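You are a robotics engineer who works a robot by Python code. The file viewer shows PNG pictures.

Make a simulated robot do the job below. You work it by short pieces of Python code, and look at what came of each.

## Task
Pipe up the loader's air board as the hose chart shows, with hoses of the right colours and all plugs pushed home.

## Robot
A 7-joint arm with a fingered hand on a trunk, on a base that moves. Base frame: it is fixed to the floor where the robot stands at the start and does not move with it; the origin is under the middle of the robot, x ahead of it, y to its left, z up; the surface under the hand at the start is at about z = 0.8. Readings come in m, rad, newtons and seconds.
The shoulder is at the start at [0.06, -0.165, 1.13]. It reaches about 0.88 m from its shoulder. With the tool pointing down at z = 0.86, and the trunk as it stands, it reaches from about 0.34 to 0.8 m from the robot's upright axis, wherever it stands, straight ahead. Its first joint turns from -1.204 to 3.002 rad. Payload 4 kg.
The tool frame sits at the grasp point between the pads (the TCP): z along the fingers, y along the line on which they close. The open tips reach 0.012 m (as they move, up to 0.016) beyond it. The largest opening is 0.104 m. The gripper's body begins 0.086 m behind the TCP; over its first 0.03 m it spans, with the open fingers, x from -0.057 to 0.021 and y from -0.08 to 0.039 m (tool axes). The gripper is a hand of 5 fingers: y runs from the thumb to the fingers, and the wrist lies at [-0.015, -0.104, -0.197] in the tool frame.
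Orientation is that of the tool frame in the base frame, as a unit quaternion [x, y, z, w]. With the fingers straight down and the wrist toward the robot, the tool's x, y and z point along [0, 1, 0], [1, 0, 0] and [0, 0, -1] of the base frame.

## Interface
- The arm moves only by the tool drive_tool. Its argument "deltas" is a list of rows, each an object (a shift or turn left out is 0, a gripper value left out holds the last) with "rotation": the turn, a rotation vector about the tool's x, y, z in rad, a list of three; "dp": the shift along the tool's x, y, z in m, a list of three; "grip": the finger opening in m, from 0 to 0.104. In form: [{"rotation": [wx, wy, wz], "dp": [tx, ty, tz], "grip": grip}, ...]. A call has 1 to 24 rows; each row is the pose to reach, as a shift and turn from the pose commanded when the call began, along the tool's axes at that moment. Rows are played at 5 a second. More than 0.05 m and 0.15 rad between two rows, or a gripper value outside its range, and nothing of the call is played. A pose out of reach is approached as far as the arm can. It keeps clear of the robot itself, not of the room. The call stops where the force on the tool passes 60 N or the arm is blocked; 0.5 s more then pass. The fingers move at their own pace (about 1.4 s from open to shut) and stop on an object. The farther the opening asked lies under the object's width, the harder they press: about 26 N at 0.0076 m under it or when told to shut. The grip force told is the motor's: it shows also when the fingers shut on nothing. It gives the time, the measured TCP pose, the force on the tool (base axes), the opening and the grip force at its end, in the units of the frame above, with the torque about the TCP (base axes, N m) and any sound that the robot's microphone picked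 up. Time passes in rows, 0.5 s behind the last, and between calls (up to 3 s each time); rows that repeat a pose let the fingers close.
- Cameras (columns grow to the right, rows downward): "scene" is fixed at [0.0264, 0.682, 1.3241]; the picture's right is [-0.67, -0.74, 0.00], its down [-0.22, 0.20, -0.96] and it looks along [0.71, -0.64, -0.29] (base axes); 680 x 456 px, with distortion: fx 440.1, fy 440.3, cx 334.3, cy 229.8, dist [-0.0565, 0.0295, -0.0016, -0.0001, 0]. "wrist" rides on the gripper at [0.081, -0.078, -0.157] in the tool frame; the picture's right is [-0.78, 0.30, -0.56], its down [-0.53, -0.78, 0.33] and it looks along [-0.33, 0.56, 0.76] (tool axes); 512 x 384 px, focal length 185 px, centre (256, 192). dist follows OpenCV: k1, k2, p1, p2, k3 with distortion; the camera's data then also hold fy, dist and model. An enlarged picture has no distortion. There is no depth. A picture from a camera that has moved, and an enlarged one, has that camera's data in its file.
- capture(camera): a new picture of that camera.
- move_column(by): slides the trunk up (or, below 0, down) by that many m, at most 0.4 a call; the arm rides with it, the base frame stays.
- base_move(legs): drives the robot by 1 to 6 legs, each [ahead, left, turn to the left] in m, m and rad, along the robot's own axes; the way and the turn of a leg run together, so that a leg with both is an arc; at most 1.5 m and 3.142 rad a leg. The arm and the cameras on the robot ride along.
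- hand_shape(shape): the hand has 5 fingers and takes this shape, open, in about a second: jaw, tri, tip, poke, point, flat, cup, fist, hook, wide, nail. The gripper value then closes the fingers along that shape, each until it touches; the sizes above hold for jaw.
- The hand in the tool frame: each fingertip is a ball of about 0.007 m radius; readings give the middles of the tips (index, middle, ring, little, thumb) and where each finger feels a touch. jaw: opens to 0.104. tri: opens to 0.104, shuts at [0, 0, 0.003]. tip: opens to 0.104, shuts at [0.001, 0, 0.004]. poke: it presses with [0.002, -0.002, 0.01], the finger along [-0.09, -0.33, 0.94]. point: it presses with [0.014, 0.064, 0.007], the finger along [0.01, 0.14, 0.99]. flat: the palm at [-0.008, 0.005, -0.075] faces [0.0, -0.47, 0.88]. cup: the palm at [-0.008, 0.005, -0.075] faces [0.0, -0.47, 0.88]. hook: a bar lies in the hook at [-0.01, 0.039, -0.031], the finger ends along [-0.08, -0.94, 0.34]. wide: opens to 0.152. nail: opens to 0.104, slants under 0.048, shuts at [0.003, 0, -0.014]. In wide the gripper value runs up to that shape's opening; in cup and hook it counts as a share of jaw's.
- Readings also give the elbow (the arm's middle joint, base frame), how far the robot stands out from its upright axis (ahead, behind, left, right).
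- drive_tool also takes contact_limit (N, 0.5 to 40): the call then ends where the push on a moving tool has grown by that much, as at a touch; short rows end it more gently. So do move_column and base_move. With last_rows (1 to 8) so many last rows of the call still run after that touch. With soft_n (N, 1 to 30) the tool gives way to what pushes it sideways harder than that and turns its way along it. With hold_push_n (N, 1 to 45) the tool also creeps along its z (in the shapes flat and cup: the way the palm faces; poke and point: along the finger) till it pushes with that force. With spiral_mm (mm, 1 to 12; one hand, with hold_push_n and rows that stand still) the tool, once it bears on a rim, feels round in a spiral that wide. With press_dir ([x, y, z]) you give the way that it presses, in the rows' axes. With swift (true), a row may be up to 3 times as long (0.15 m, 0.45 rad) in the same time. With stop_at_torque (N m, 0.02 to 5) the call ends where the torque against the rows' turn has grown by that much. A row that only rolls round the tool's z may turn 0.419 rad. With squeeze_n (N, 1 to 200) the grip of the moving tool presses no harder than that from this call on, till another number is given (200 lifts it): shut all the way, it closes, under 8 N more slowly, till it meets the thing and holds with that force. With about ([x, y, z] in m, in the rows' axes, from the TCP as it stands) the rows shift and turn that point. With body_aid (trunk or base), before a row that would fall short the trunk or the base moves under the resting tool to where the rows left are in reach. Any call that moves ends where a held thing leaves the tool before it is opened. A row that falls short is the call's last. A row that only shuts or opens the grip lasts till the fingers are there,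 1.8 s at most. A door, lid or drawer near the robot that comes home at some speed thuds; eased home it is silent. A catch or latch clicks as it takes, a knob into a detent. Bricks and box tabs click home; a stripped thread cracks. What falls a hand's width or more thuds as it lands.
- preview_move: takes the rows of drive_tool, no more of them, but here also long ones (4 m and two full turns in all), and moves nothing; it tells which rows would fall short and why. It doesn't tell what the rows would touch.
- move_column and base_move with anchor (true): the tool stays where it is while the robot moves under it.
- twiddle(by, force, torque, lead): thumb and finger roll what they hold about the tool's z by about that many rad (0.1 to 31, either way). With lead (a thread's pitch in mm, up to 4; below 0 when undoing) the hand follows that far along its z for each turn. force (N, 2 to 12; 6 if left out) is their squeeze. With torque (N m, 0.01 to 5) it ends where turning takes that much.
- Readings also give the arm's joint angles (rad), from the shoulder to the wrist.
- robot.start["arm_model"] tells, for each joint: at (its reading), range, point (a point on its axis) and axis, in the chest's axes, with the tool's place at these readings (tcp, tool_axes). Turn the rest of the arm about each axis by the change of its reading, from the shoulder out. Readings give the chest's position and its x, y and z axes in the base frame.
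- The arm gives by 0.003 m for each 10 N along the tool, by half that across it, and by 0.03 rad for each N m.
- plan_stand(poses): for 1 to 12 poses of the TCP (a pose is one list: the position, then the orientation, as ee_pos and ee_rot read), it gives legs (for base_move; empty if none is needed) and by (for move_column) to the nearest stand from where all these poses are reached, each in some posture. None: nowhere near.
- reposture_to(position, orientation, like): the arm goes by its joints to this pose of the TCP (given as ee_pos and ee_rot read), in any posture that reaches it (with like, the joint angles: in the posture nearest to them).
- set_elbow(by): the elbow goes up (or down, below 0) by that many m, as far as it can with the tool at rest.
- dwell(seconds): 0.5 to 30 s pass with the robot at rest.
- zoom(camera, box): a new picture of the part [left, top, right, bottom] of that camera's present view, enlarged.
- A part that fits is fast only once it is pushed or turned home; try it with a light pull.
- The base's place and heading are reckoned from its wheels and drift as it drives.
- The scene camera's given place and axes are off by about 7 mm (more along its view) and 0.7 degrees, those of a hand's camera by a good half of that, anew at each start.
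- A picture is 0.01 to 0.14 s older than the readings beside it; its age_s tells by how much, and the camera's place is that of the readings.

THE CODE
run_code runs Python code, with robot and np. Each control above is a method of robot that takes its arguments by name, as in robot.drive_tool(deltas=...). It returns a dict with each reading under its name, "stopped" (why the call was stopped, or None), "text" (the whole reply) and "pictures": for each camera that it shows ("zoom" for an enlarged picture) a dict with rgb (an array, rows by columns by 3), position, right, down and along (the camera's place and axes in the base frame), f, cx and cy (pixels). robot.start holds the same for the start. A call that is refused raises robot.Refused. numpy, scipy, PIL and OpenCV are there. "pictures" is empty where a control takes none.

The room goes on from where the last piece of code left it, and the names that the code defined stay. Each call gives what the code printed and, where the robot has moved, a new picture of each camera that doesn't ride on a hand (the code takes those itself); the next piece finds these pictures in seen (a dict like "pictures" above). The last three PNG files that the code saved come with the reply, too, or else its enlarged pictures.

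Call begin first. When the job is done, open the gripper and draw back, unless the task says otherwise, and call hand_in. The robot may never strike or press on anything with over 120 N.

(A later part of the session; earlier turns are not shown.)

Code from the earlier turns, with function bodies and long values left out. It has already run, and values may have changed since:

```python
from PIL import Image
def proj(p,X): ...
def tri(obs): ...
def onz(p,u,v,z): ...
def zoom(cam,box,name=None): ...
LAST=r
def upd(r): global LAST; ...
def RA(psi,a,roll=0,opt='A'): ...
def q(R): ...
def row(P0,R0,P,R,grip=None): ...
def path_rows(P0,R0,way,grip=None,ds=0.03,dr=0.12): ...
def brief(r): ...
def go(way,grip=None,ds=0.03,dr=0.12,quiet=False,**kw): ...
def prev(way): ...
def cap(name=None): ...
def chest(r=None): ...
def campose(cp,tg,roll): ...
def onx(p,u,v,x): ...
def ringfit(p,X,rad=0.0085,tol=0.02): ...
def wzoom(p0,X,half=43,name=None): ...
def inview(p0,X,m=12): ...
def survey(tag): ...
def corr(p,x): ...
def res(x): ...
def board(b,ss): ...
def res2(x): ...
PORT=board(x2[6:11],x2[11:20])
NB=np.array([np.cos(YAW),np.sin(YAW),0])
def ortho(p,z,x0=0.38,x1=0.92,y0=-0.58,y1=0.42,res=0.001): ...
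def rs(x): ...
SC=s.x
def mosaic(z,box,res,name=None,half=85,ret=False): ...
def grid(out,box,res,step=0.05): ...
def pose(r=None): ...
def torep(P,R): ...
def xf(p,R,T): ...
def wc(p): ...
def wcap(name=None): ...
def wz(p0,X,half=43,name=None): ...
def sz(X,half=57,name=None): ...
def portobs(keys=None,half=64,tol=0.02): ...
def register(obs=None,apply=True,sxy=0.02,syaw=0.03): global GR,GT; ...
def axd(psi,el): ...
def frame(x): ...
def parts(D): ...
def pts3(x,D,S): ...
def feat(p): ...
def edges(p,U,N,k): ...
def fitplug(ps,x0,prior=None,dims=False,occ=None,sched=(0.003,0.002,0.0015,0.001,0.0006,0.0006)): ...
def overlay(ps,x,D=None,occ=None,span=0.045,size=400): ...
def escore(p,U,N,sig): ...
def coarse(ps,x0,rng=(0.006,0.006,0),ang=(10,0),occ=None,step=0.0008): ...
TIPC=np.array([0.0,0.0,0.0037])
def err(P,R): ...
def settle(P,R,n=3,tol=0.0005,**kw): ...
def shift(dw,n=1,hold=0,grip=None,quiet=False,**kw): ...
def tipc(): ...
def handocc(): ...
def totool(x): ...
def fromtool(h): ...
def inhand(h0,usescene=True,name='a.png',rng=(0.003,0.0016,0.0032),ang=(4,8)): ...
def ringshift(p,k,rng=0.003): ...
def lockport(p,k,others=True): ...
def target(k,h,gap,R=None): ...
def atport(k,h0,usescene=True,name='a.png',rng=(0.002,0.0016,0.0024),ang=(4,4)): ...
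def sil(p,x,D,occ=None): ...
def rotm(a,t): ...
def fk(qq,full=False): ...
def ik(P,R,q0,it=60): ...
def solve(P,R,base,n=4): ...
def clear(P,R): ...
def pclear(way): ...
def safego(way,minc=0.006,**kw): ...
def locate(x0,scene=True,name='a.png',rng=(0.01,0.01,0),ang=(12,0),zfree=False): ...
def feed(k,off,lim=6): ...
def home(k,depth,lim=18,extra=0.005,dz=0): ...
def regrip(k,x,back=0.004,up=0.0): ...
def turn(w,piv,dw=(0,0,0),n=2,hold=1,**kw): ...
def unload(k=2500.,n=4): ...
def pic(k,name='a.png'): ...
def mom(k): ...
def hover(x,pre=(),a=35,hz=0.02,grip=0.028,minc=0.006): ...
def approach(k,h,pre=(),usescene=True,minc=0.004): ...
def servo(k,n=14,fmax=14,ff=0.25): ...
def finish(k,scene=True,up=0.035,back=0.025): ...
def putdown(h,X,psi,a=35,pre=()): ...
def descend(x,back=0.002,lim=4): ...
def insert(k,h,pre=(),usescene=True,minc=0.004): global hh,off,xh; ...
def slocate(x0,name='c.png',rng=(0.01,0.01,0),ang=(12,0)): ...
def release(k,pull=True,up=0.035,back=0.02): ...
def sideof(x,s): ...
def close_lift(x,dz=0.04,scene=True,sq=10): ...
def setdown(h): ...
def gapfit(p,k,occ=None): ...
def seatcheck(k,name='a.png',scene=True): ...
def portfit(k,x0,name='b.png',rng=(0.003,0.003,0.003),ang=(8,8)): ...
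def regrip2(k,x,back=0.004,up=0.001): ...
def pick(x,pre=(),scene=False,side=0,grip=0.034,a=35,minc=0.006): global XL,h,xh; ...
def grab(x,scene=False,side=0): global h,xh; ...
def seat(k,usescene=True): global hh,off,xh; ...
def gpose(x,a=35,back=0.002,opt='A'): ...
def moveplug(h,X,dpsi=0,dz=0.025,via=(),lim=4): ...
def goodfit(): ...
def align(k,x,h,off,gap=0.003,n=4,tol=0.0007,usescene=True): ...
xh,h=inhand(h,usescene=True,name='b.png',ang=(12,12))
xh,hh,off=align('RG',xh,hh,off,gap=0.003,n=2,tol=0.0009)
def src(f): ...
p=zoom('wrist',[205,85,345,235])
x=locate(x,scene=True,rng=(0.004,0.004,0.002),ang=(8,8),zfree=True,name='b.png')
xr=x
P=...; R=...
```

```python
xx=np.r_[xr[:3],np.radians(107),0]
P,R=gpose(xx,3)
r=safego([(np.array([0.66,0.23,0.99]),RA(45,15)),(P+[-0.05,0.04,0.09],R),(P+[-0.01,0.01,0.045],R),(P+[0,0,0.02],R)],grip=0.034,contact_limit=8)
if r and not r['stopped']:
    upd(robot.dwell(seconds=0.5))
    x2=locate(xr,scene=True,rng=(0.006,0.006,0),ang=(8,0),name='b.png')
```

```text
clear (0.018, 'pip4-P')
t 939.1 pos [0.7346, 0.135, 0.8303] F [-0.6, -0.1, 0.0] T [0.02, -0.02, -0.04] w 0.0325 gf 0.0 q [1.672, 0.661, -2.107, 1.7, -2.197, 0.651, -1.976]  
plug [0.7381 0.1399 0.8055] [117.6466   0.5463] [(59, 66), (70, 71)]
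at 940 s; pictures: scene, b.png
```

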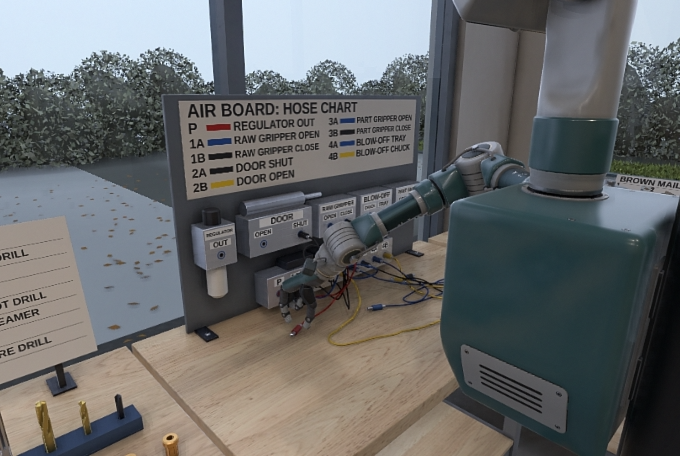

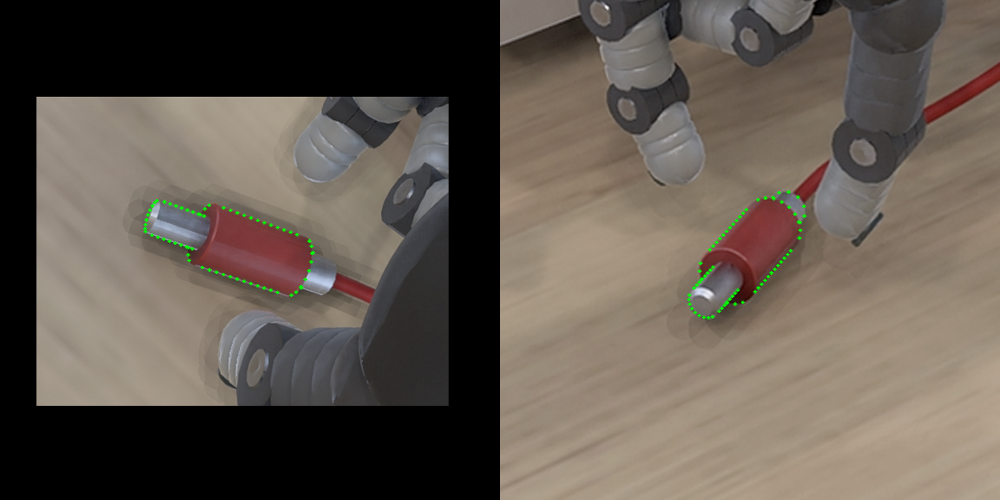

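```python
x2=locate(x2,scene=False,rng=(0.003,0.003,0),ang=(4,0),name=None)
ok=grab(x2,scene=True)
if ok:
    r=moveplug(h,np.array([0.665,0.215]),dpsi=-40,dz=0.025)
    if r and not r['stopped']:
        xr=setdown(h)
```

```text
plug [0.7376 0.1402 0.8065] [118.5717   2.1018] [(61, 67)]
tip-target along,left,up [-0.4 -0.2  1. ] [0.2, -0.36, 1.71] 0.0324 [[0.0033, 0.0257, 0.0121], None, None, None, None]
t 944.1 pos [0.7374, 0.1331, 0.8113] F [0.94, -0.05, 3.13] T [0.02, -0.02, -0.05] w 0.0071 gf 10.1 q [1.628, 0.649, -2.103, 1.667, -2.238, 0.63, -1.96]  
   > touch: [[0.0025, 0.0064, 0.006], -, -, -, [0.0011, -0.009, 0.0026]]
t 947.0 pos [0.7365, 0.1358, 0.8502] F [0.1, -0.4, 0.1] T [-0.03, 0.01, 0.02] w 0.007 gf 10.0 q [1.71, 0.668, -2.094, 1.714, -2.136, 0.672, -2.018]  
   > touch: [[0.0006, 0.0049, 0.0041], -, -, -, [0.0006, -0.0097, 0.0032]]
[ 0.0015  0.0086  0.0041  0.     -0.0146  0.003 ] span 0.02327444951013879
plug [0.7346 0.1425 0.8448] [113.1847   3.5809] tool [ 0.0027 -0.0029  0.0055] [ 0.9945 -0.1045 -0.0111] ym -0.003 [(37, 42), (47, 52)]
gf 19.9 u -0.0029877956167700115
clear (0.0399, 'pip4-P')
t 953.0 pos [0.6663, 0.2053, 0.8383] F [0.6, -0.3, 0.0] T [-0.01, 0.02, 0.01] w 0.0048 gf 19.9 q [1.604, 0.398, -1.976, 1.876, -2.3, 1.414, -1.061]  
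   > touch: [[0.0002, 0.005, 0.0041], -, -, -, [0.0003, -0.0092, 0.0031]]
t 957.0 pos [0.6652, 0.2057, 0.8124] F [-0.1, -0.3, 2.4] T [0.03, -0.02, 0.03] w 0.0045 gf 19.9 q [1.557, 0.387, -2.002, 1.847, -2.349, 1.388, -1.04] STOP stopped in row 8: the force on the tool changed by as much as was asked; the commanded pose now lies on the row's line, as far along as the tool got
   > touch: [[0.0015, 0.0054, 0.0047], -, -, -, [0.0021, -0.01, 0.003]]
   > stopped in row 8: the force on the tool changed by as much as was asked; the commanded pose now lies on the row's line, as far along as the tool got
plug [0.6612 0.2088 0.807 ] [95.4463  0.0243] [(3, 54)]
at 960 s; pictures: scene, a.png, b.png
```

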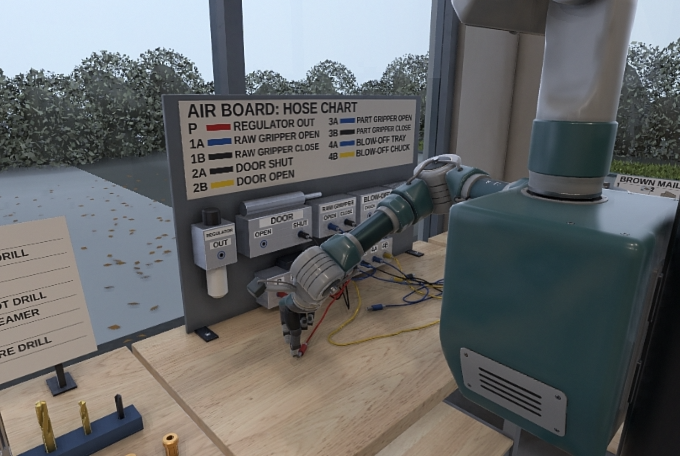

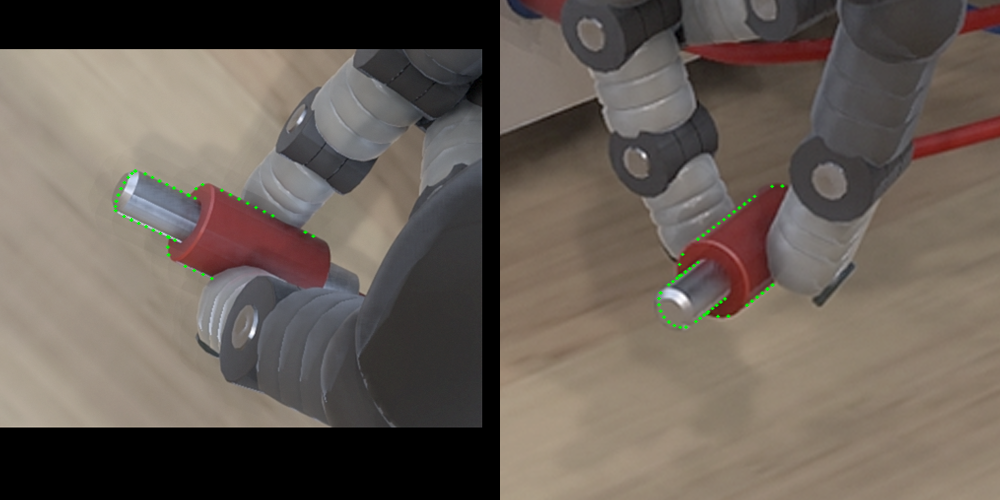

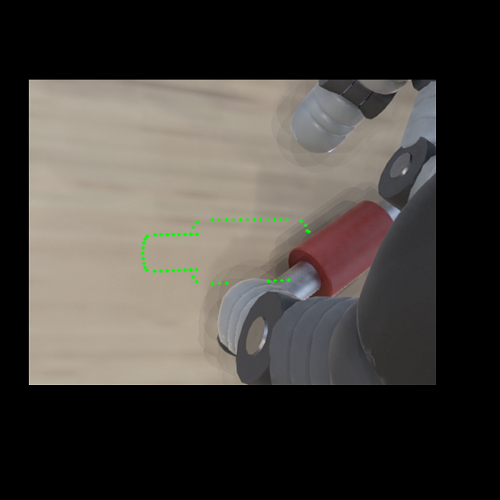

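```python
r=shift([0,0,0.05],n=3,hold=1,quiet=True)
r=safego([(np.array([0.60,0.10,1.02]),RA(40,20))],contact_limit=8)
upd(robot.dwell(seconds=0.5))
p=zoom('scene',[265,205,415,375]);Image.fromarray(p['rgb']).save('a.png')
p0=wcap();Image.fromarray(p0['rgb']).resize((1024,768)).save('b.png')
p=wz(p0,np.array([0.75,0.02,0.88]),80,name='c.png')
```

```text
clear (0.1251, 'pip-table')
t 968.7 pos [0.5943, 0.096, 1.0204] F [-0.8, 1.0, 0.3] T [-0.01, -0.02, 0.02] w 0.0331 gf 0.0 q [1.904, 0.831, -1.74, 2.374, -2.035, 1.745, -0.66]
at 969 s; pictures: scene, a.png, b.png, c.png
```

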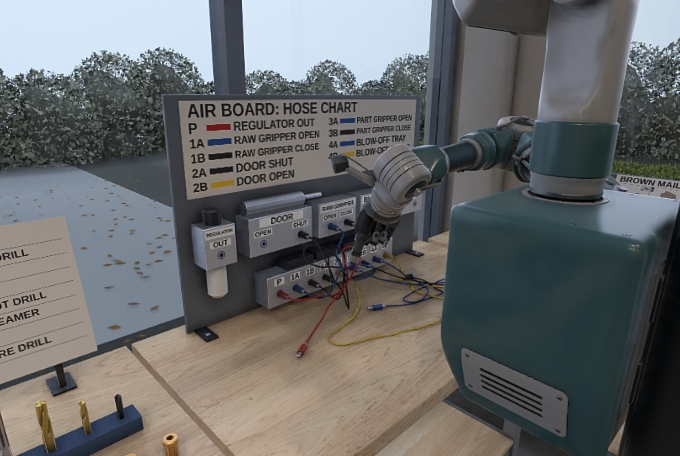

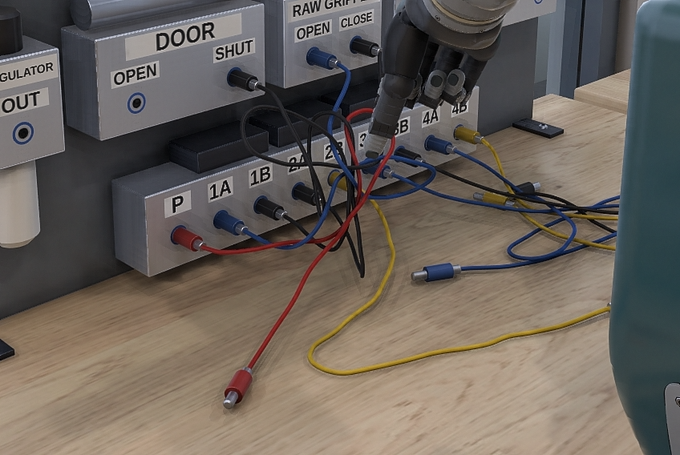

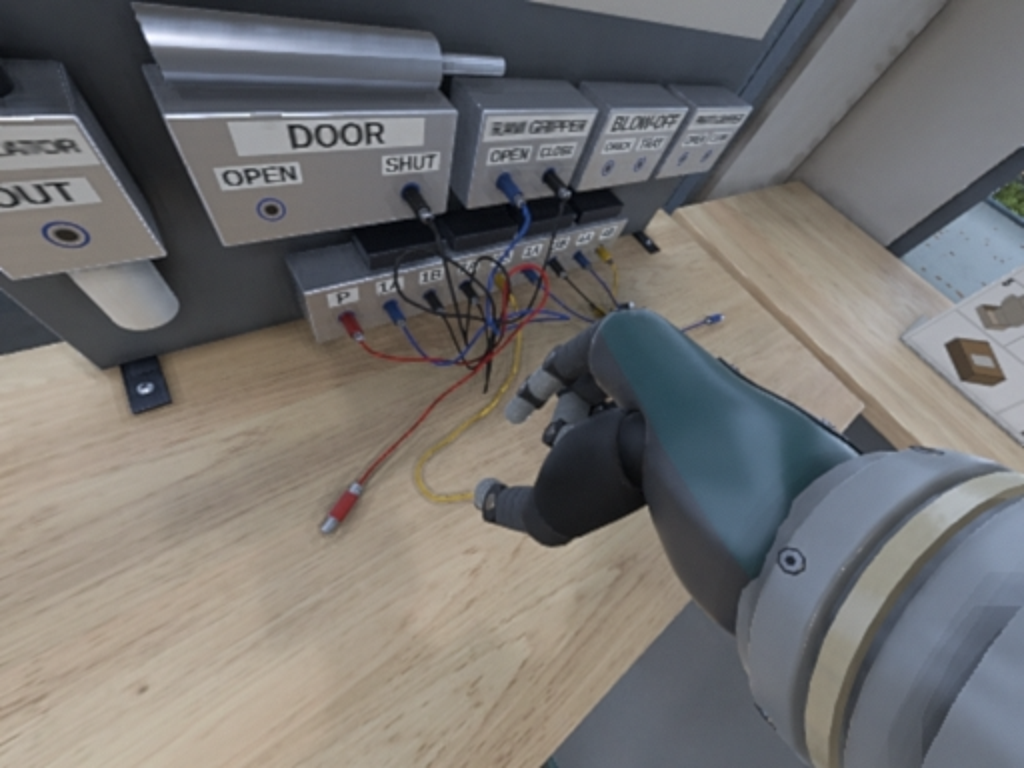

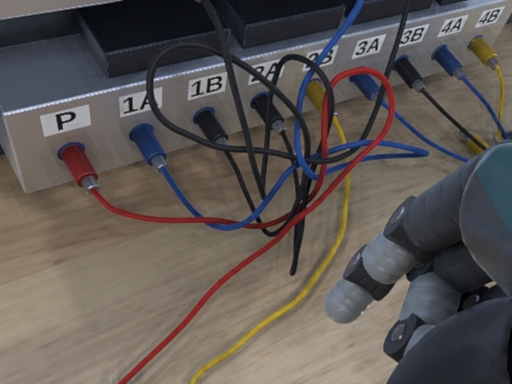

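```python
p=corr(zoom('scene',[265,205,415,375]),SC) if 'SC' in globals() else None
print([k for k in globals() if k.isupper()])
x=slocate(np.array([0.668,0.185,0.807,np.radians(125),0]),rng=(0.015,0.015,0),ang=(24,0),name='a.png')
x=locate(x,scene=True,rng=(0.004,0.004,0.002),ang=(8,8),zfree=True,name='b.png')
xr=x
for a in [25,30,35]:
    P,R=gpose(np.r_[x[:4],0],a)
    print(a,P,clear(P,R),prev([(P+[0,0,0.07],R),(P,R)])[:150])
```

```text
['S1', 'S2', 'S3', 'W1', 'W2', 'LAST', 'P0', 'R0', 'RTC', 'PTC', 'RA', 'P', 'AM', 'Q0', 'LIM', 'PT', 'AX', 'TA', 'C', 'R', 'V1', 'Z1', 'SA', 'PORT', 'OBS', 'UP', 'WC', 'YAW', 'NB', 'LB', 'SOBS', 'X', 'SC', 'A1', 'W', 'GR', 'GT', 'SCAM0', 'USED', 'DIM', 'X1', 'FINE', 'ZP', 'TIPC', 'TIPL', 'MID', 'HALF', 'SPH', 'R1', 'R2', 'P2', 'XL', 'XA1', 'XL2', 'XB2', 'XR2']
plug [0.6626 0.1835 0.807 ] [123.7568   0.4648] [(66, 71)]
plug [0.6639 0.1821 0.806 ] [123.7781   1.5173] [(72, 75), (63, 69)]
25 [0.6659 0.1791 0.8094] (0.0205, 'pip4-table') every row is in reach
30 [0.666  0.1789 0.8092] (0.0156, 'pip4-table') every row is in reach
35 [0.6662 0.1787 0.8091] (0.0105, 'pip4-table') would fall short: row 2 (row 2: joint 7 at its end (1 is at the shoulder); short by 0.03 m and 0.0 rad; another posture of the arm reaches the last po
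at 969 s; pictures: scene, a.png, b.png
```

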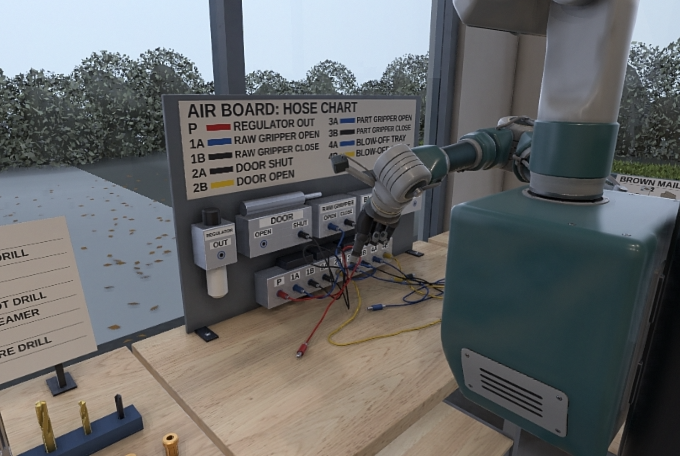

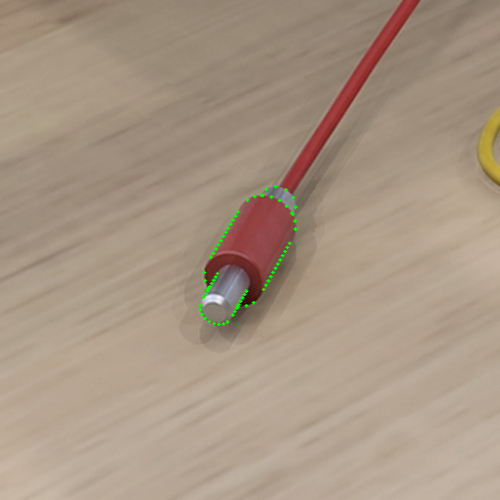

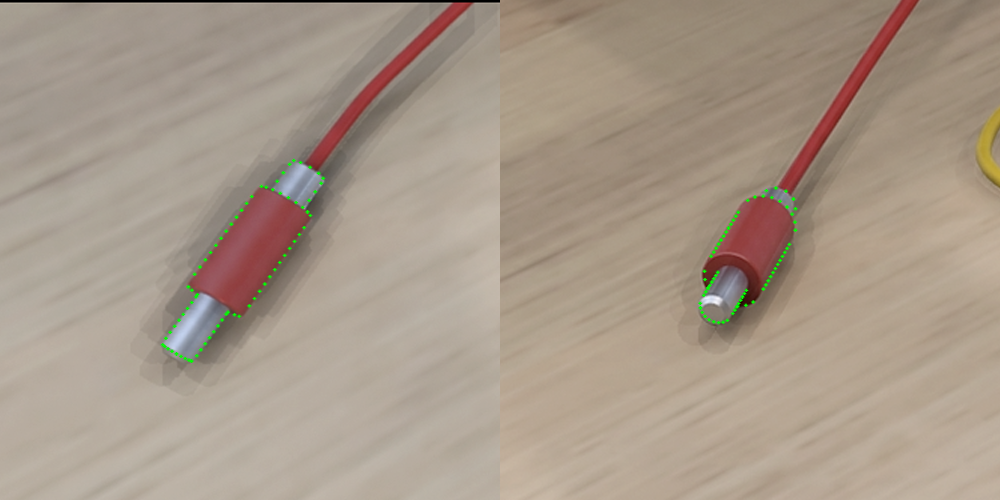

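```python
xr=np.r_[xr[:2],0.807,xr[3],0]
x2=hover(xr,pre=[(np.array([0.62,0.18,0.95]),RA(80,25))],a=30,grip=0.034)
print(LAST['joints'] if 'joints' in LAST else '')
```

```text
clear (0.0366, 'pip4-table')
t 972.7 pos [0.6652, 0.1734, 0.829] F [0.9, 0.6, 0.8] T [-0.02, -0.03, 0.0] w 0.0331 gf 0.0 q [1.351, 0.841, -1.738, 1.663, -1.288, 0.525, -3.012]  
plug [0.664  0.1822 0.8071] [123.6274   0.2115] [(55, 56)]
at 973 s; pictures: scene, b.png
```

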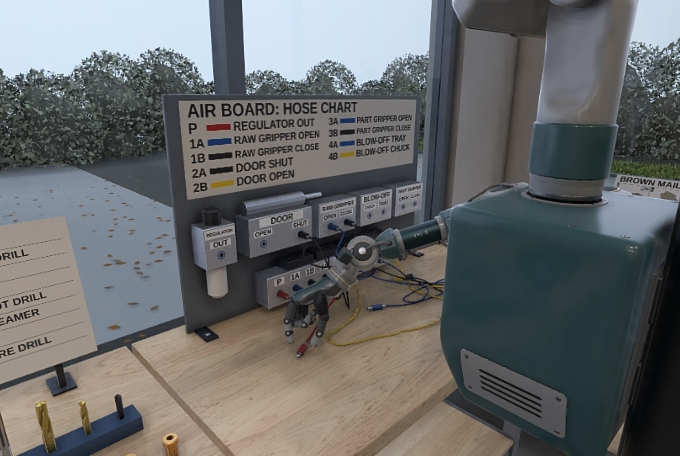

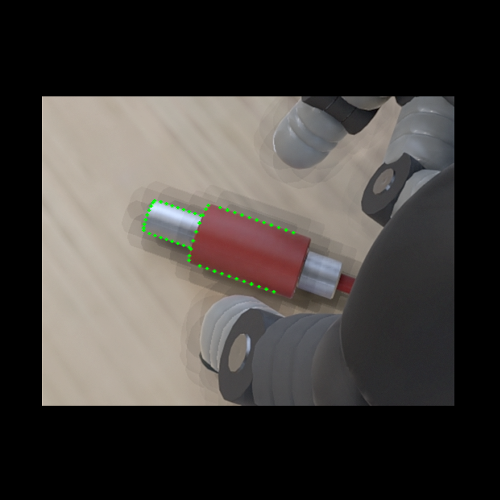

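```python
def uof(h): return float(h[0][0]*0.574-h[0][2]*0.819)
def span(): 
    f=np.array(LAST['fingertips']);return float(np.linalg.norm(f[0]-f[4]))
def grab2(x,scene=False,side=0,fz=4.0,sq=20):
    global xh,h
    xs=sideof(x,side)
    if side: shift(xs[:3]-0.002*axd(x[3],0)+[0,0,0.02]-tipc(),n=2,hold=1,quiet=True)
    e=descend(xs)
    if abs(e[2])>0.004: print('too high');return False
    r=upd(robot.drive_tool(deltas=[{'grip':0.0}]*6,squeeze_n=2)); brief(r)
    for i in range(5):
        F=LAST.get('mean force',LAST['ft_force'])
        if F[2]>fz: break
        r=shift([0,0,-0.0008],n=1,hold=2,quiet=True);print(np.round(pose()[0],4),r['mean force'],r.get('touch'))
    xh,h=close_lift(x,scene=scene); r=upd(robot.drive_tool(deltas=[{'grip':0.0}]*2,squeeze_n=sq)); print('gf',r['grip_force'],'u',uof(h),'span',span())
    return True
ok=grab2(x2,scene=True,fz=6)
```

```text
tip-target along,left,up [-0.9 -1.3  2.3] [-0.08, -0.23, 3.26] 0.0362 [None, None, None, None, [-0.005, -0.0267, 0.0111]]
t 983.0 pos [0.6664, 0.1771, 0.8127] F [-0.14, -0.7, 3.72] T [-0.06, 0.08, 0.04] w 0.034 gf 0.1 q [1.232, 0.826, -1.625, 1.632, -1.367, 0.559, -3.009]  
   > touch: [-, -, -, -, [-0.0064, -0.0273, 0.0111]]
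[0.6678 0.1797 0.8126] [1.11, -1.44, 5.02] [None, None, None, None, [-0.0048, -0.0266, 0.0118]]
[0.6674 0.1795 0.8125] [1.12, -1.79, 6.51] [[-0.0056, 0.0242, 0.0117], None, None, None, [-0.0054, -0.0264, 0.0116]]
t 986.1 pos [0.6661, 0.1759, 0.8127] F [1.06, -1.06, 6.27] T [-0.06, 0.11, 0.07] w 0.0353 gf 0.0 q [1.23, 0.826, -1.623, 1.63, -1.365, 0.559, -3.011]  
   > touch: [[-0.005, 0.0249, 0.0111], -, -, -, [-0.0064, -0.0275, 0.0106]]
t 989.0 pos [0.6648, 0.1762, 0.8487] F [0.3, 1.0, 0.0] T [0.02, 0.02, 0.02] w 0.035 gf 0.0 q [1.292, 0.855, -1.607, 1.691, -1.382, 0.609, -2.939]  
[ 0.0001  0.0235  0.0036 -0.0003 -0.0255  0.0035] span 0.0490017346631729
plug [0.6659 0.1804 0.8419] [128.1278  -4.9191] tool [-0.0034 -0.0007  0.0059] [ 0.8173 -0.0713  0.5717] ym -0.001 [(6, 53), (0, 71)]
gf 0.1 u -0.006761340745186537 span 0.0490017346631729
at 992 s; pictures: scene, a.png
```

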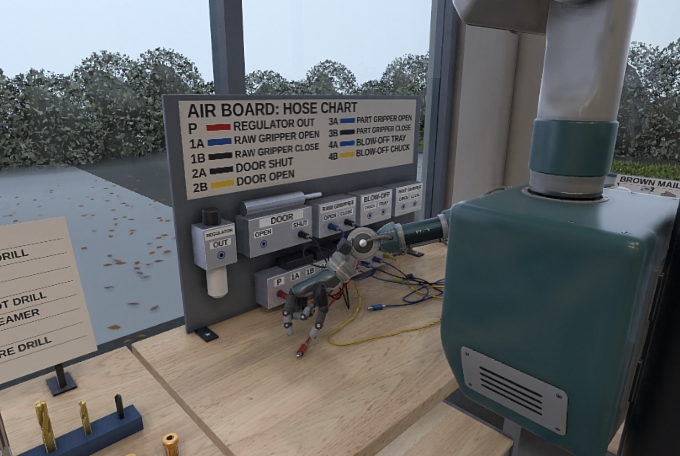

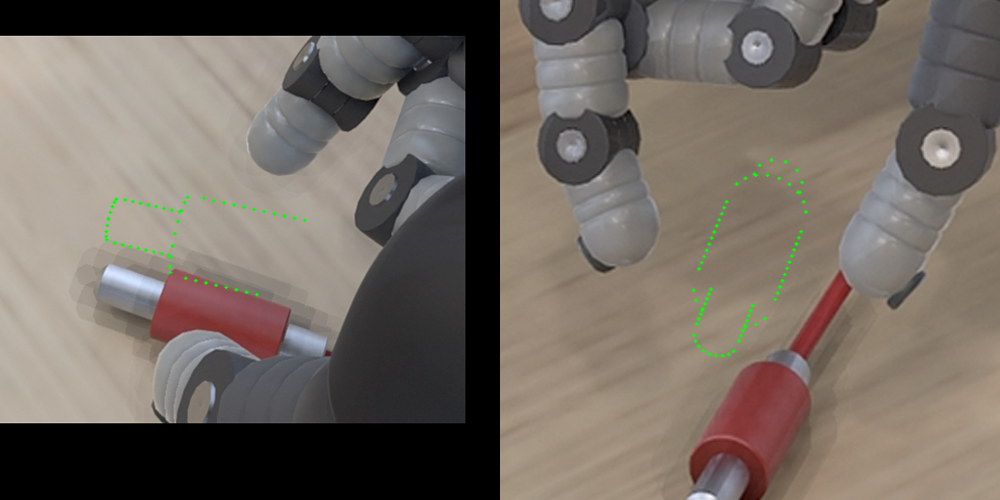

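```python
r=upd(robot.drive_tool(deltas=[{'grip':0.04}]*3,squeeze_n=200)); brief(r)
r=upd(robot.drive_tool(deltas=[{'grip':0.022}]*4)); brief(r); print(np.array(r['fingertips'])[[0,4]])
shift(x2[:3]-0.002*axd(x2[3],0)+[0,0,0.02]-tipc(),n=2,hold=2,quiet=True)
x2=locate(x2,scene=False,rng=(0.006,0.006,0),ang=(8,0),name='b.png')
print(tipc()-x2[:3]);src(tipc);print(TIPC)
```

```text
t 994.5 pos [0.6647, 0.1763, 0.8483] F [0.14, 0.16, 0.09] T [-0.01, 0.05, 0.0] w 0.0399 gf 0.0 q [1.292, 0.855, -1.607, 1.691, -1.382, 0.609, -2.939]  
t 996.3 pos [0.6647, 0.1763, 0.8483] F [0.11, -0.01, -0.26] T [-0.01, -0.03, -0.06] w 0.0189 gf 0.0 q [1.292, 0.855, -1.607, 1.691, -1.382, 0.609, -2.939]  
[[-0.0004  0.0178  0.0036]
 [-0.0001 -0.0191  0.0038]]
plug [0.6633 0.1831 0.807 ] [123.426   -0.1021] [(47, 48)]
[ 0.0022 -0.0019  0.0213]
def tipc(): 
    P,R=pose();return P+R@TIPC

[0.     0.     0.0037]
at 997 s; pictures: scene, b.png
```

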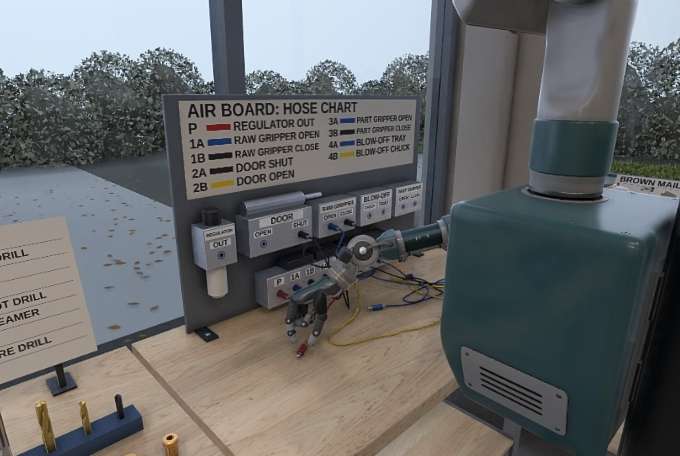

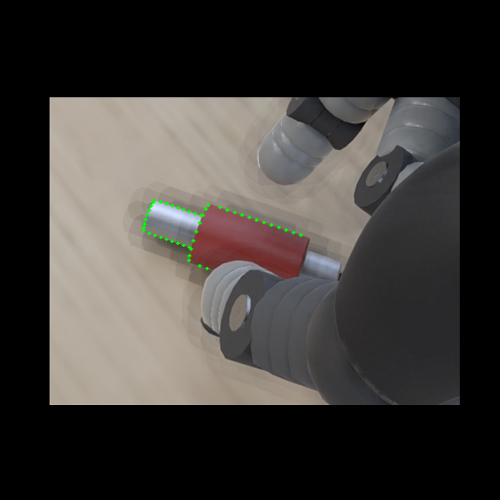

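```python
e=descend(x2)
print(pose()[0])
if abs(e[2])<0.004:
    xh,h=close_lift(x2,scene=True); r=upd(robot.drive_tool(deltas=[{'grip':0.0}]*2,squeeze_n=16)); print('gf',r['grip_force'],'u',uof(h),'span',span(),r.get('touch'))
```

```text
tip-target along,left,up [-0.6  0.5  2.2] [0.76, -0.98, 2.81] 0.0191 [[-0.0052, 0.0194, 0.012], None, None, None, [-0.0049, -0.0209, 0.0124]]
[0.6654 0.1791 0.8124]
t 1001.6 pos [0.6634, 0.1748, 0.8119] F [-0.18, -0.49, 2.98] T [-0.03, 0.02, 0.02] w 0.0082 gf 9.8 q [1.218, 0.834, -1.607, 1.642, -1.384, 0.564, -3.0]  
   > touch: [[0.0006, 0.0061, 0.005], -, -, -, [0.0004, -0.0081, 0.0047]]
t 1004.4 pos [0.6638, 0.1748, 0.8527] F [0.0, 0.3, -0.5] T [-0.02, 0.0, -0.02] w 0.0056 gf 4.6 q [1.281, 0.864, -1.587, 1.702, -1.395, 0.621, -2.929]  
   > touch: [[0.0003, 0.0059, 0.0062], -, -, -, [-0.0017, -0.0076, 0.006]]
[ 0.0004  0.0108  0.0049 -0.0002 -0.0139  0.0026] span 0.024814108889903746
plug [0.6619 0.1808 0.8445] [127.799    2.3834] tool [-0.0014 -0.0021  0.0087] [ 0.883  -0.0658  0.4647] ym -0.0015 [(25, 43), (51, 54)]
gf 7.4 u -0.007938856032573176 span 0.023169160537231386 [[0.0002, 0.0055, 0.0049], None, None, None, [-0.0005, -0.0085, 0.0059]]
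at 1005 s; pictures: scene, a.png
```

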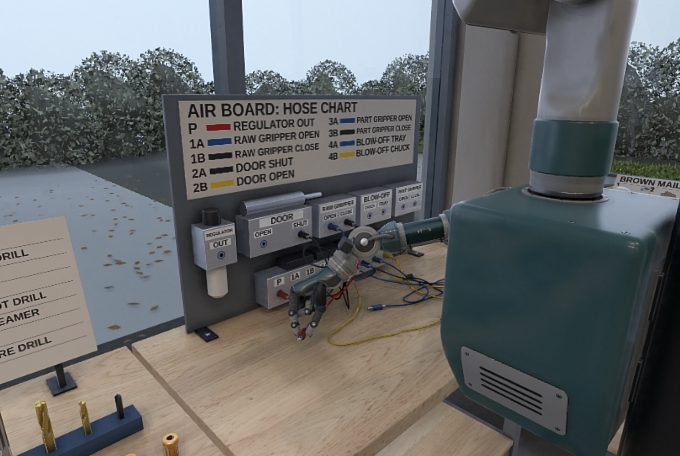

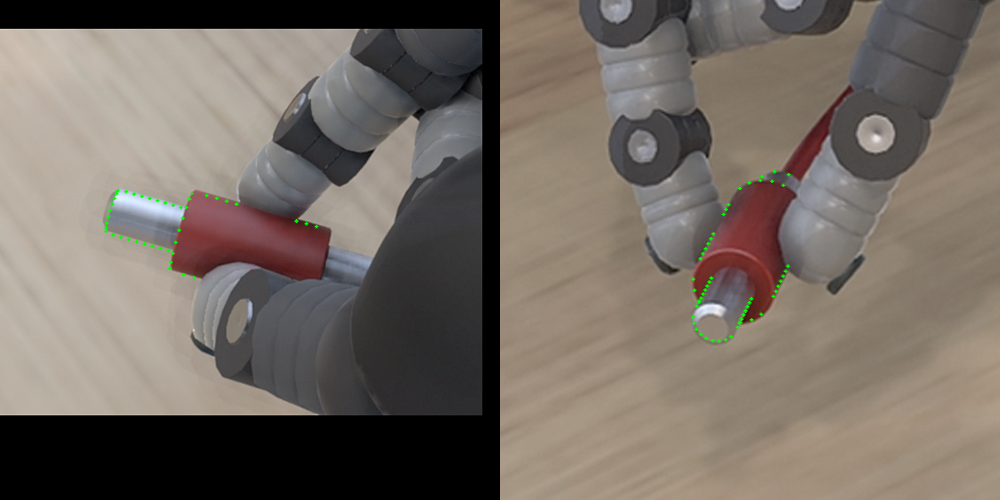

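```python
shift([0,0,0.817-pose()[0][2]],n=4,quiet=True,contact_limit=4)
for i in range(12):
    r=shift([0,0,-0.0012],n=1,hold=1,quiet=True);F=r['ft_force']
    print(np.round(pose()[0],4),F,r['grip_force'],r.get('touch'),round(span(),4))
    if F[2]>9: break
upd(robot.dwell(seconds=1.0));print(LAST.get('mean force'),LAST['grip_force'],LAST.get('touch'))
shift([0,0,0.006],n=3,hold=2,quiet=True)
shift([0,0,0.02],n=3,hold=1)
xh,h=inhand(h,usescene=True,rng=(0.003,0.0016,0.004),ang=(4,8));print('u',uof(h),span(),LAST['grip_force'])
```

```text
[0.6651 0.1786 0.8154] [0.3, -0.4, 0.1] 7.1 [[-0.0006, 0.0063, 0.0051], None, None, None, [-0.0002, -0.0086, 0.0064]] 0.0232
[0.6644 0.179  0.8127] [-0.3, -0.4, 0.7] 7.4 [[-0.0007, 0.0065, 0.0057], None, None, None, [-0.0001, -0.0084, 0.006]] 0.0232
[0.6645 0.1791 0.8128] [0.9, 0.3, 2.9] 12.4 [[0.0005, 0.0062, 0.0049], None, None, None, [-0.0005, -0.0089, 0.0045]] 0.0232
[0.6651 0.1804 0.8132] [0.5, 0.2, 3.6] 16.2 [[0.0004, 0.0058, 0.0056], None, None, None, [0.0013, -0.0075, 0.0044]] 0.0223
[0.6652 0.1775 0.8114] [-0.9, -2.1, 5.8] 17.0 [[0.0035, 0.006, 0.0048], None, None, None, [0.002, -0.0083, 0.0049]] 0.0229
[0.6653 0.1776 0.8112] [-0.7, -2.9, 7.4] 16.1 [[0.0031, 0.0063, 0.0049], None, None, None, [0.0018, -0.0079, 0.0044]] 0.022
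[0.6653 0.1775 0.8111] [-0.5, -1.0, 8.5] 15.6 [[0.0026, 0.006, 0.0053], None, None, None, [0.0014, -0.008, 0.0049]] 0.022
[0.6657 0.1776 0.8109] [-1.4, -1.1, 10.5] 15.8 [[0.0032, 0.0062, 0.0057], None, None, None, [0.0031, -0.0096, 0.0053]] 0.0221
[-1.45, -2.2, 10.58] 15.6 [[0.0032, 0.0058, 0.0059], None, None, None, [0.0031, -0.0088, 0.0046]]
t 1015.3 pos [0.6636, 0.1747, 0.8319] F [-0.4, 0.0, -0.5] T [-0.02, -0.03, -0.01] w 0.006 gf 7.1 q [1.236, 0.85, -1.578, 1.677, -1.407, 0.602, -2.957]  
   > touch: [[0.0007, 0.0059, 0.006], -, -, -, [0.0026, -0.0062, 0.006]]
plug [0.6652 0.1791 0.8212] [116.7084   0.8911] tool [-0.0054 -0.0002  0.0092] [0.8655 0.1253 0.485 ] ym -0.0009 [(10, 35), (47, 47)]
u -0.01064259586434839 0.023214435164354095 7.1
at 1015 s; pictures: scene, a.png
```

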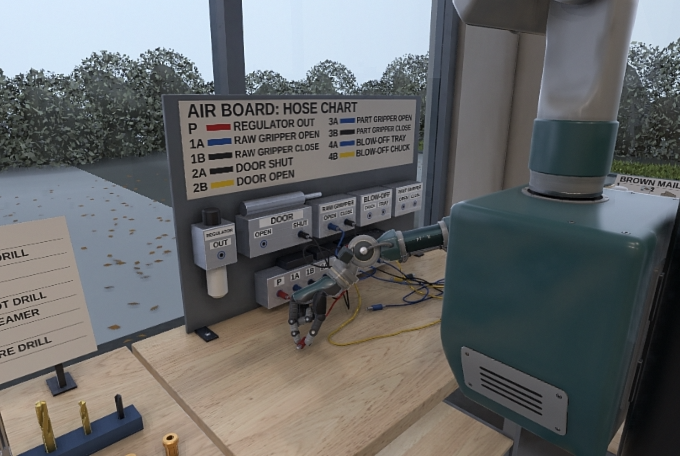

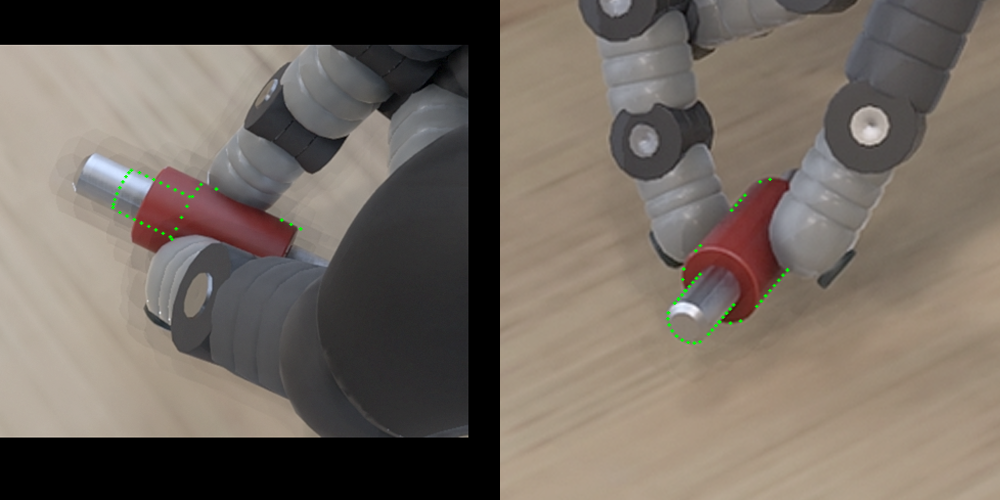

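```python
shift([0,0,-0.022],n=11,contact_limit=2,quiet=True)
shift([0,0,0],n=1,grip=0.034,quiet=True,squeeze_n=200); shift([0,0,0.03],n=3,hold=1,quiet=True)
x=slocate(np.array([0.665,0.182,0.807,np.radians(122),0]),rng=(0.012,0.012,0),ang=(16,0),name='c.png')
P,R=gpose(x,2)
r=safego([(P+[0,0,0.03],R),(P+[0,0,0.02],R)],grip=0.034)
upd(robot.dwell(seconds=0.5))
x2=locate(x,scene=False,rng=(0.006,0.006,0),ang=(8,0),name='b.png')
```

```text
t 1018.0 pos [0.6626, 0.1755, 0.8139] F [0.0, -0.6, 1.0] T [0.02, 0.03, -0.02] w 0.0059 gf 8.7 q [1.199, 0.836, -1.576, 1.646, -1.403, 0.581, -2.991] STOP stopped in row 11: the force on the tool changed by as much as was asked; the commanded pose now lies on the row's line, as far along as the tool got
   > touch: [[0.0007, 0.0047, 0.0052], -, -, -, [0.0, -0.0076, 0.0052]]
   > stopped in row 11: the force on the tool changed by as much as was asked; the commanded pose now lies on the row's line, as far along as the tool got
plug [0.6601 0.1818 0.807 ] [126.9027   0.8451] [(64, 69)]
clear (0.054, 'pip4-table')
t 1022.4 pos [0.6606, 0.1769, 0.8321] F [0.5, 0.1, 0.5] T [0.0, 0.01, -0.02] w 0.0349 gf 0.1 q [1.367, 0.778, -1.698, 1.897, -2.18, 0.812, -2.44]  
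plug [0.661  0.1827 0.8067] [126.9653   0.4859] [(63, 68)]
at 1023 s; pictures: scene, c.png, b.png
```

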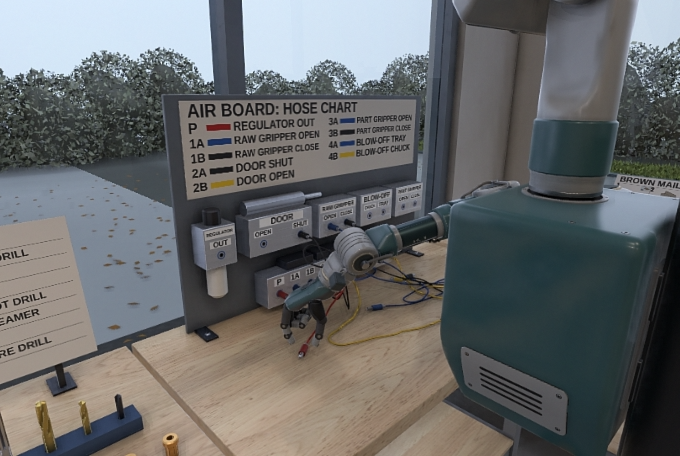

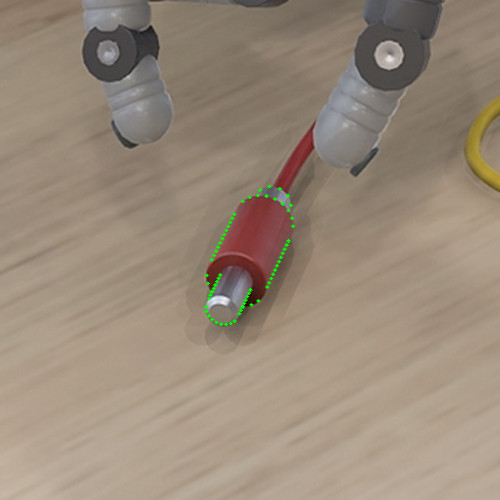

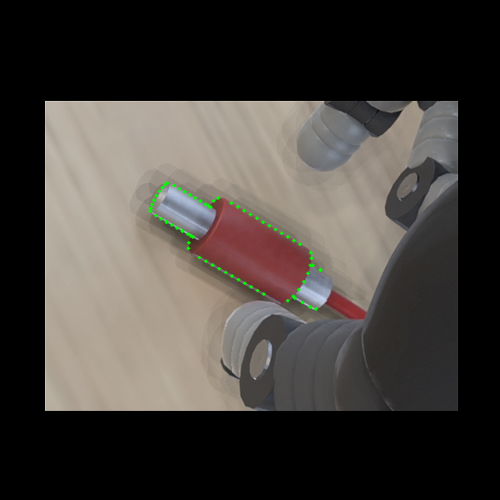

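```python
for k in ['RG','DO','BC','BT','PO','PC']:
    print(k,[(a,clear(PORT[k]-NB*0.0135-RA(1.4,a)@TIPC,RA(1.4,a))) for a in (15,20,25,30)])
ok=grab(x2,scene=True)
print(span(),LAST.get('touch'))
def retilt(h,X,psi,a=38,fz=3.0,scene=True):
    R=RA(psi,a);P=np.r_[X[:2],0.835]-R@TIPC
    r=safego([(P,R)],minc=0.003,ds=0.015,dr=0.1)
    if r is None or r['stopped']: return None
    shift([0,0,0.8185-tipc()[2]],n=4,hold=1,quiet=True,contact_limit=4)
    for i in range(8):
        r=shift([0,0,-0.0016],n=1,hold=1,quiet=True);F=r['ft_force']
        print(np.round(tipc()[2],4),F,r['grip_force'],r.get('touch'),round(span(),4))
        if F[2]>fz and tipc()[2]<0.8115: break
        if F[2]>7: break
    shift([0,0,0.025],n=4,hold=1,quiet=True)
    d=pose()[1].T@axd(np.radians(psi),np.radians(8))
    xh,h=inhand((h[0],d),usescene=scene,rng=(0.003,0.0016,0.003),ang=(8,16));print('u',uof(h),span(),LAST['grip_force'],'reltilt',np.degrees(np.arcsin(h[1][2])))
    return xh,h
if ok and LAST['grip_force']>15:
    res_=retilt(h,np.array([0.68,0.18]),75)
    if res_: xh,h=res_
```

```text
RG [(15, (0.0097, 'thenar-face')), (20, (0.0157, 'pip-face')), (25, (0.0189, 'pip-face')), (30, (0.0218, 'pip-face'))]
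DO [(15, (0.0049, 'cam-plate')), (20, (0.0157, 'pip-face')), (25, (0.0189, 'pip-face')), (30, (0.0218, 'pip-face'))]
BC [(15, (0.0049, 'cam-plate')), (20, (0.0157, 'pip-face')), (25, (0.0189, 'pip-face')), (30, (0.0218, 'pip-face'))]
BT [(15, (0.0049, 'cam-plate')), (20, (0.0157, 'pip-face')), (25, (0.0189, 'pip-face')), (30, (0.0218, 'pip-face'))]
PO [(15, (0.0049, 'cam-plate')), (20, (0.0157, 'pip-face')), (25, (0.0189, 'pip-face')), (30, (0.0218, 'pip-face'))]
PC [(15, (0.0049, 'cam-plate')), (20, (0.0157, 'pip-face')), (25, (0.0189, 'pip-face')), (30, (0.0218, 'pip-face'))]
tip-target along,left,up [ 0.7 -1.1  2.2] [-0.39, 0.03, 2.74] 0.0345 [[0.0029, 0.0271, 0.0123], None, None, None, None]
t 1029.6 pos [0.6611, 0.1774, 0.8121] F [0.69, 0.3, 2.86] T [0.05, -0.06, -0.01] w 0.013 gf 9.9 q [1.332, 0.764, -1.717, 1.864, -2.224, 0.773, -2.429]  
   > touch: [[0.0018, 0.0065, 0.0059], -, -, -, [0.0003, -0.009, 0.004]]
t 1032.1 pos [0.6608, 0.1766, 0.8511] F [0.0, 0.1, -0.2] T [-0.01, -0.02, -0.02] w 0.0123 gf 10.2 q [1.4, 0.789, -1.691, 1.915, -2.14, 0.833, -2.454]  
   > touch: [[0.0005, 0.0061, 0.0042], -, -, -, [-0.0004, -0.0087, 0.004]]
[ 0.0012  0.0101  0.0023  0.0005 -0.0134  0.003 ] span 0.023520841821669563
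plug [0.6607 0.1792 0.8438] [127.8233   1.1066] tool [-0.0008 -0.0026  0.0072] [ 0.9998 -0.0141  0.0147] ym -0.0017 [(13, 41), (48, 50)]
gf 19.3 u -0.006361905777597375
0.022903711489625434 [[0.001, 0.0059, 0.004], None, None, None, [0.0009, -0.0089, 0.0034]]
clear (0.0364, 'pip4-table')
t 1035.4 pos [0.6773, 0.1726, 0.8377] F [0.9, -0.2, 0.2] T [0.0, -0.03, 0.02] w 0.0099 gf 20.2 q [0.93, 0.883, -1.347, 2.018, -2.768, 0.864, -1.239]  
   > touch: [[0.0012, 0.0059, 0.0052], -, -, -, [0.001, -0.0092, 0.0043]]
0.8165 [-0.9, 0.6, -0.1] 20.1 [[0.0011, 0.0061, 0.0043], None, None, None, [0.0004, -0.007, 0.0041]] 0.0223
0.8172 [-0.1, 0.4, 1.1] 19.6 [[0.0003, 0.0055, 0.0056], None, None, None, [-0.0004, -0.0078, 0.0043]] 0.0223
0.8145 [-0.3, 1.6, 3.9] 20.1 [[0.0006, 0.0063, 0.0048], None, None, None, [0.0003, -0.0074, 0.0036]] 0.0229
0.8141 [0.4, 0.3, 3.7] 19.9 [[0.0012, 0.005, 0.0049], None, None, None, [0.0003, -0.0082, 0.0041]] 0.0229
0.8137 [0.5, 1.9, 5.8] 20.4 [[0.001, 0.0065, 0.0051], None, None, None, [0.001, -0.0081, 0.0044]] 0.0229
0.8132 [1.1, 2.9, 6.7] 19.6 [[0.0005, 0.0054, 0.0051], None, None, None, [0.0012, -0.0078, 0.0041]] 0.023
0.8112 [1.7, 3.3, 9.7] 19.9 [[0.0011, 0.0056, 0.0045], None, None, None, [0.0007, -0.0075, 0.0048]] 0.0217
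plug [0.6785 0.1812 0.8307] [77.4282 28.7435] tool [-0.0003 -0.0018  0.0058] [ 0.9864 -0.0408  0.159 ] ym -0.0014 [(37, 40), (51, 54)]
u -0.0049424332814274625 0.022103845819223405 19.7 reltilt 9.150770327006175
at 1042 s; pictures: scene, a.png
```

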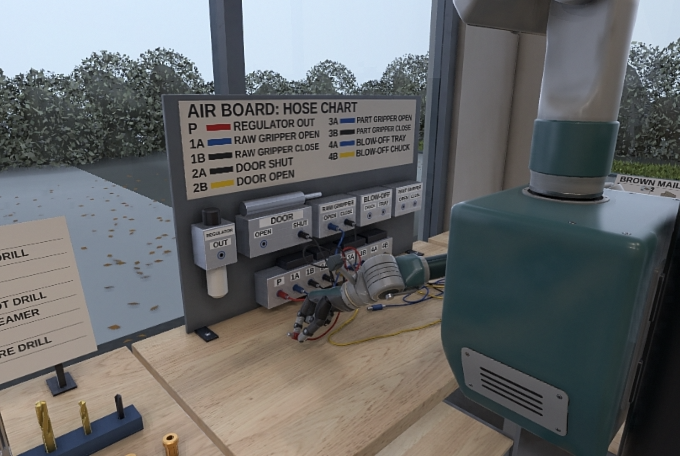

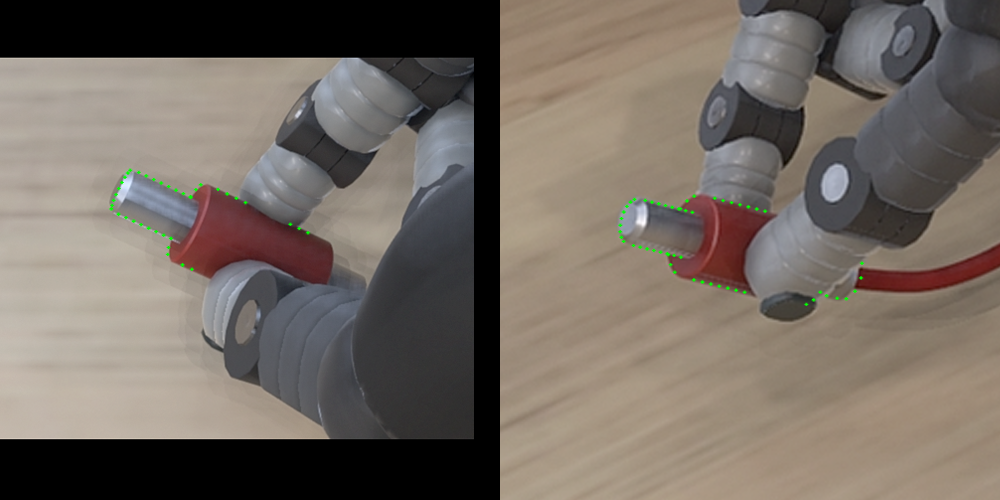

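```python
def level(h,psi,sq=7,scene=True,zt=0.8102,fmax=7):
    shift([0,0,0.8185-tipc()[2]],n=3,hold=1,quiet=True,contact_limit=4)
    upd(robot.drive_tool(deltas=[{'grip':0.0}]*2,squeeze_n=sq))
    for i in range(9):
        r=shift([0,0,-0.0016],n=1,hold=1,quiet=True);F=r['ft_force']
        print(np.round(tipc()[2],4),F,r['grip_force'],r.get('touch'),round(span(),4))
        if F[2]>2 and tipc()[2]<zt: break
        if F[2]>fmax: break
    upd(robot.drive_tool(deltas=[{'grip':0.0}]*3,squeeze_n=18))
    shift([0,0,0.025],n=4,hold=1,quiet=True)
    d=pose()[1].T@axd(np.radians(psi),np.radians(12))
    xh,h=inhand((h[0],d),usescene=scene,rng=(0.003,0.0016,0.003),ang=(8,16));print('u',uof(h),span(),LAST['grip_force'],'reltilt',np.degrees(np.arcsin(h[1][2])))
    return xh,h
xh,h=level(h,77)
```

```text
0.8166 [-0.6, 0.8, 0.0] 7.3 [[0.0019, 0.0063, 0.0057], None, None, None, [0.0009, -0.008, 0.0051]] 0.0231
0.8149 [0.3, 0.6, -0.1] 7.1 [[0.0019, 0.0059, 0.0063], None, None, None, [0.0017, -0.0083, 0.0043]] 0.0231
0.8134 [-0.2, 0.7, 1.2] 6.7 [[0.0009, 0.0061, 0.0063], None, None, None, [0.0004, -0.0087, 0.0055]] 0.0231
0.8132 [0.0, 0.8, 0.9] 3.1 [[0.0001, 0.0049, 0.006], None, None, None, [-0.0005, -0.0079, 0.0049]] 0.023
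0.8113 [0.7, 0.3, 1.3] 2.8 [[-0.0005, 0.0051, 0.0053], None, None, None, [0.0, -0.0078, 0.0055]] 0.023
0.811 [0.0, -0.2, 4.8] 7.3 [[0.0001, 0.0048, 0.0048], None, None, None, [-0.0006, -0.0083, 0.0058]] 0.022
0.8104 [0.5, -0.6, 6.3] 6.8 [[0.0014, 0.0042, 0.0053], None, None, None, [-0.0002, -0.0075, 0.0044]] 0.0213
0.81 [-0.1, -1.6, 9.8] 7.2 [[0.0013, 0.0046, 0.0048], None, None, None, [0.0009, -0.008, 0.0051]] 0.0215
plug [0.6792 0.1833 0.8237] [81.9185  1.8206] tool [-0.001  -0.0017  0.0104] [ 0.8004 -0.1242  0.5864] ym -0.0016 [(35, 42), (38, 47)]
u -0.009088771572060849 0.020545072401916716 8.6 reltilt 35.90283053909776
at 1051 s; pictures: scene, a.png
```

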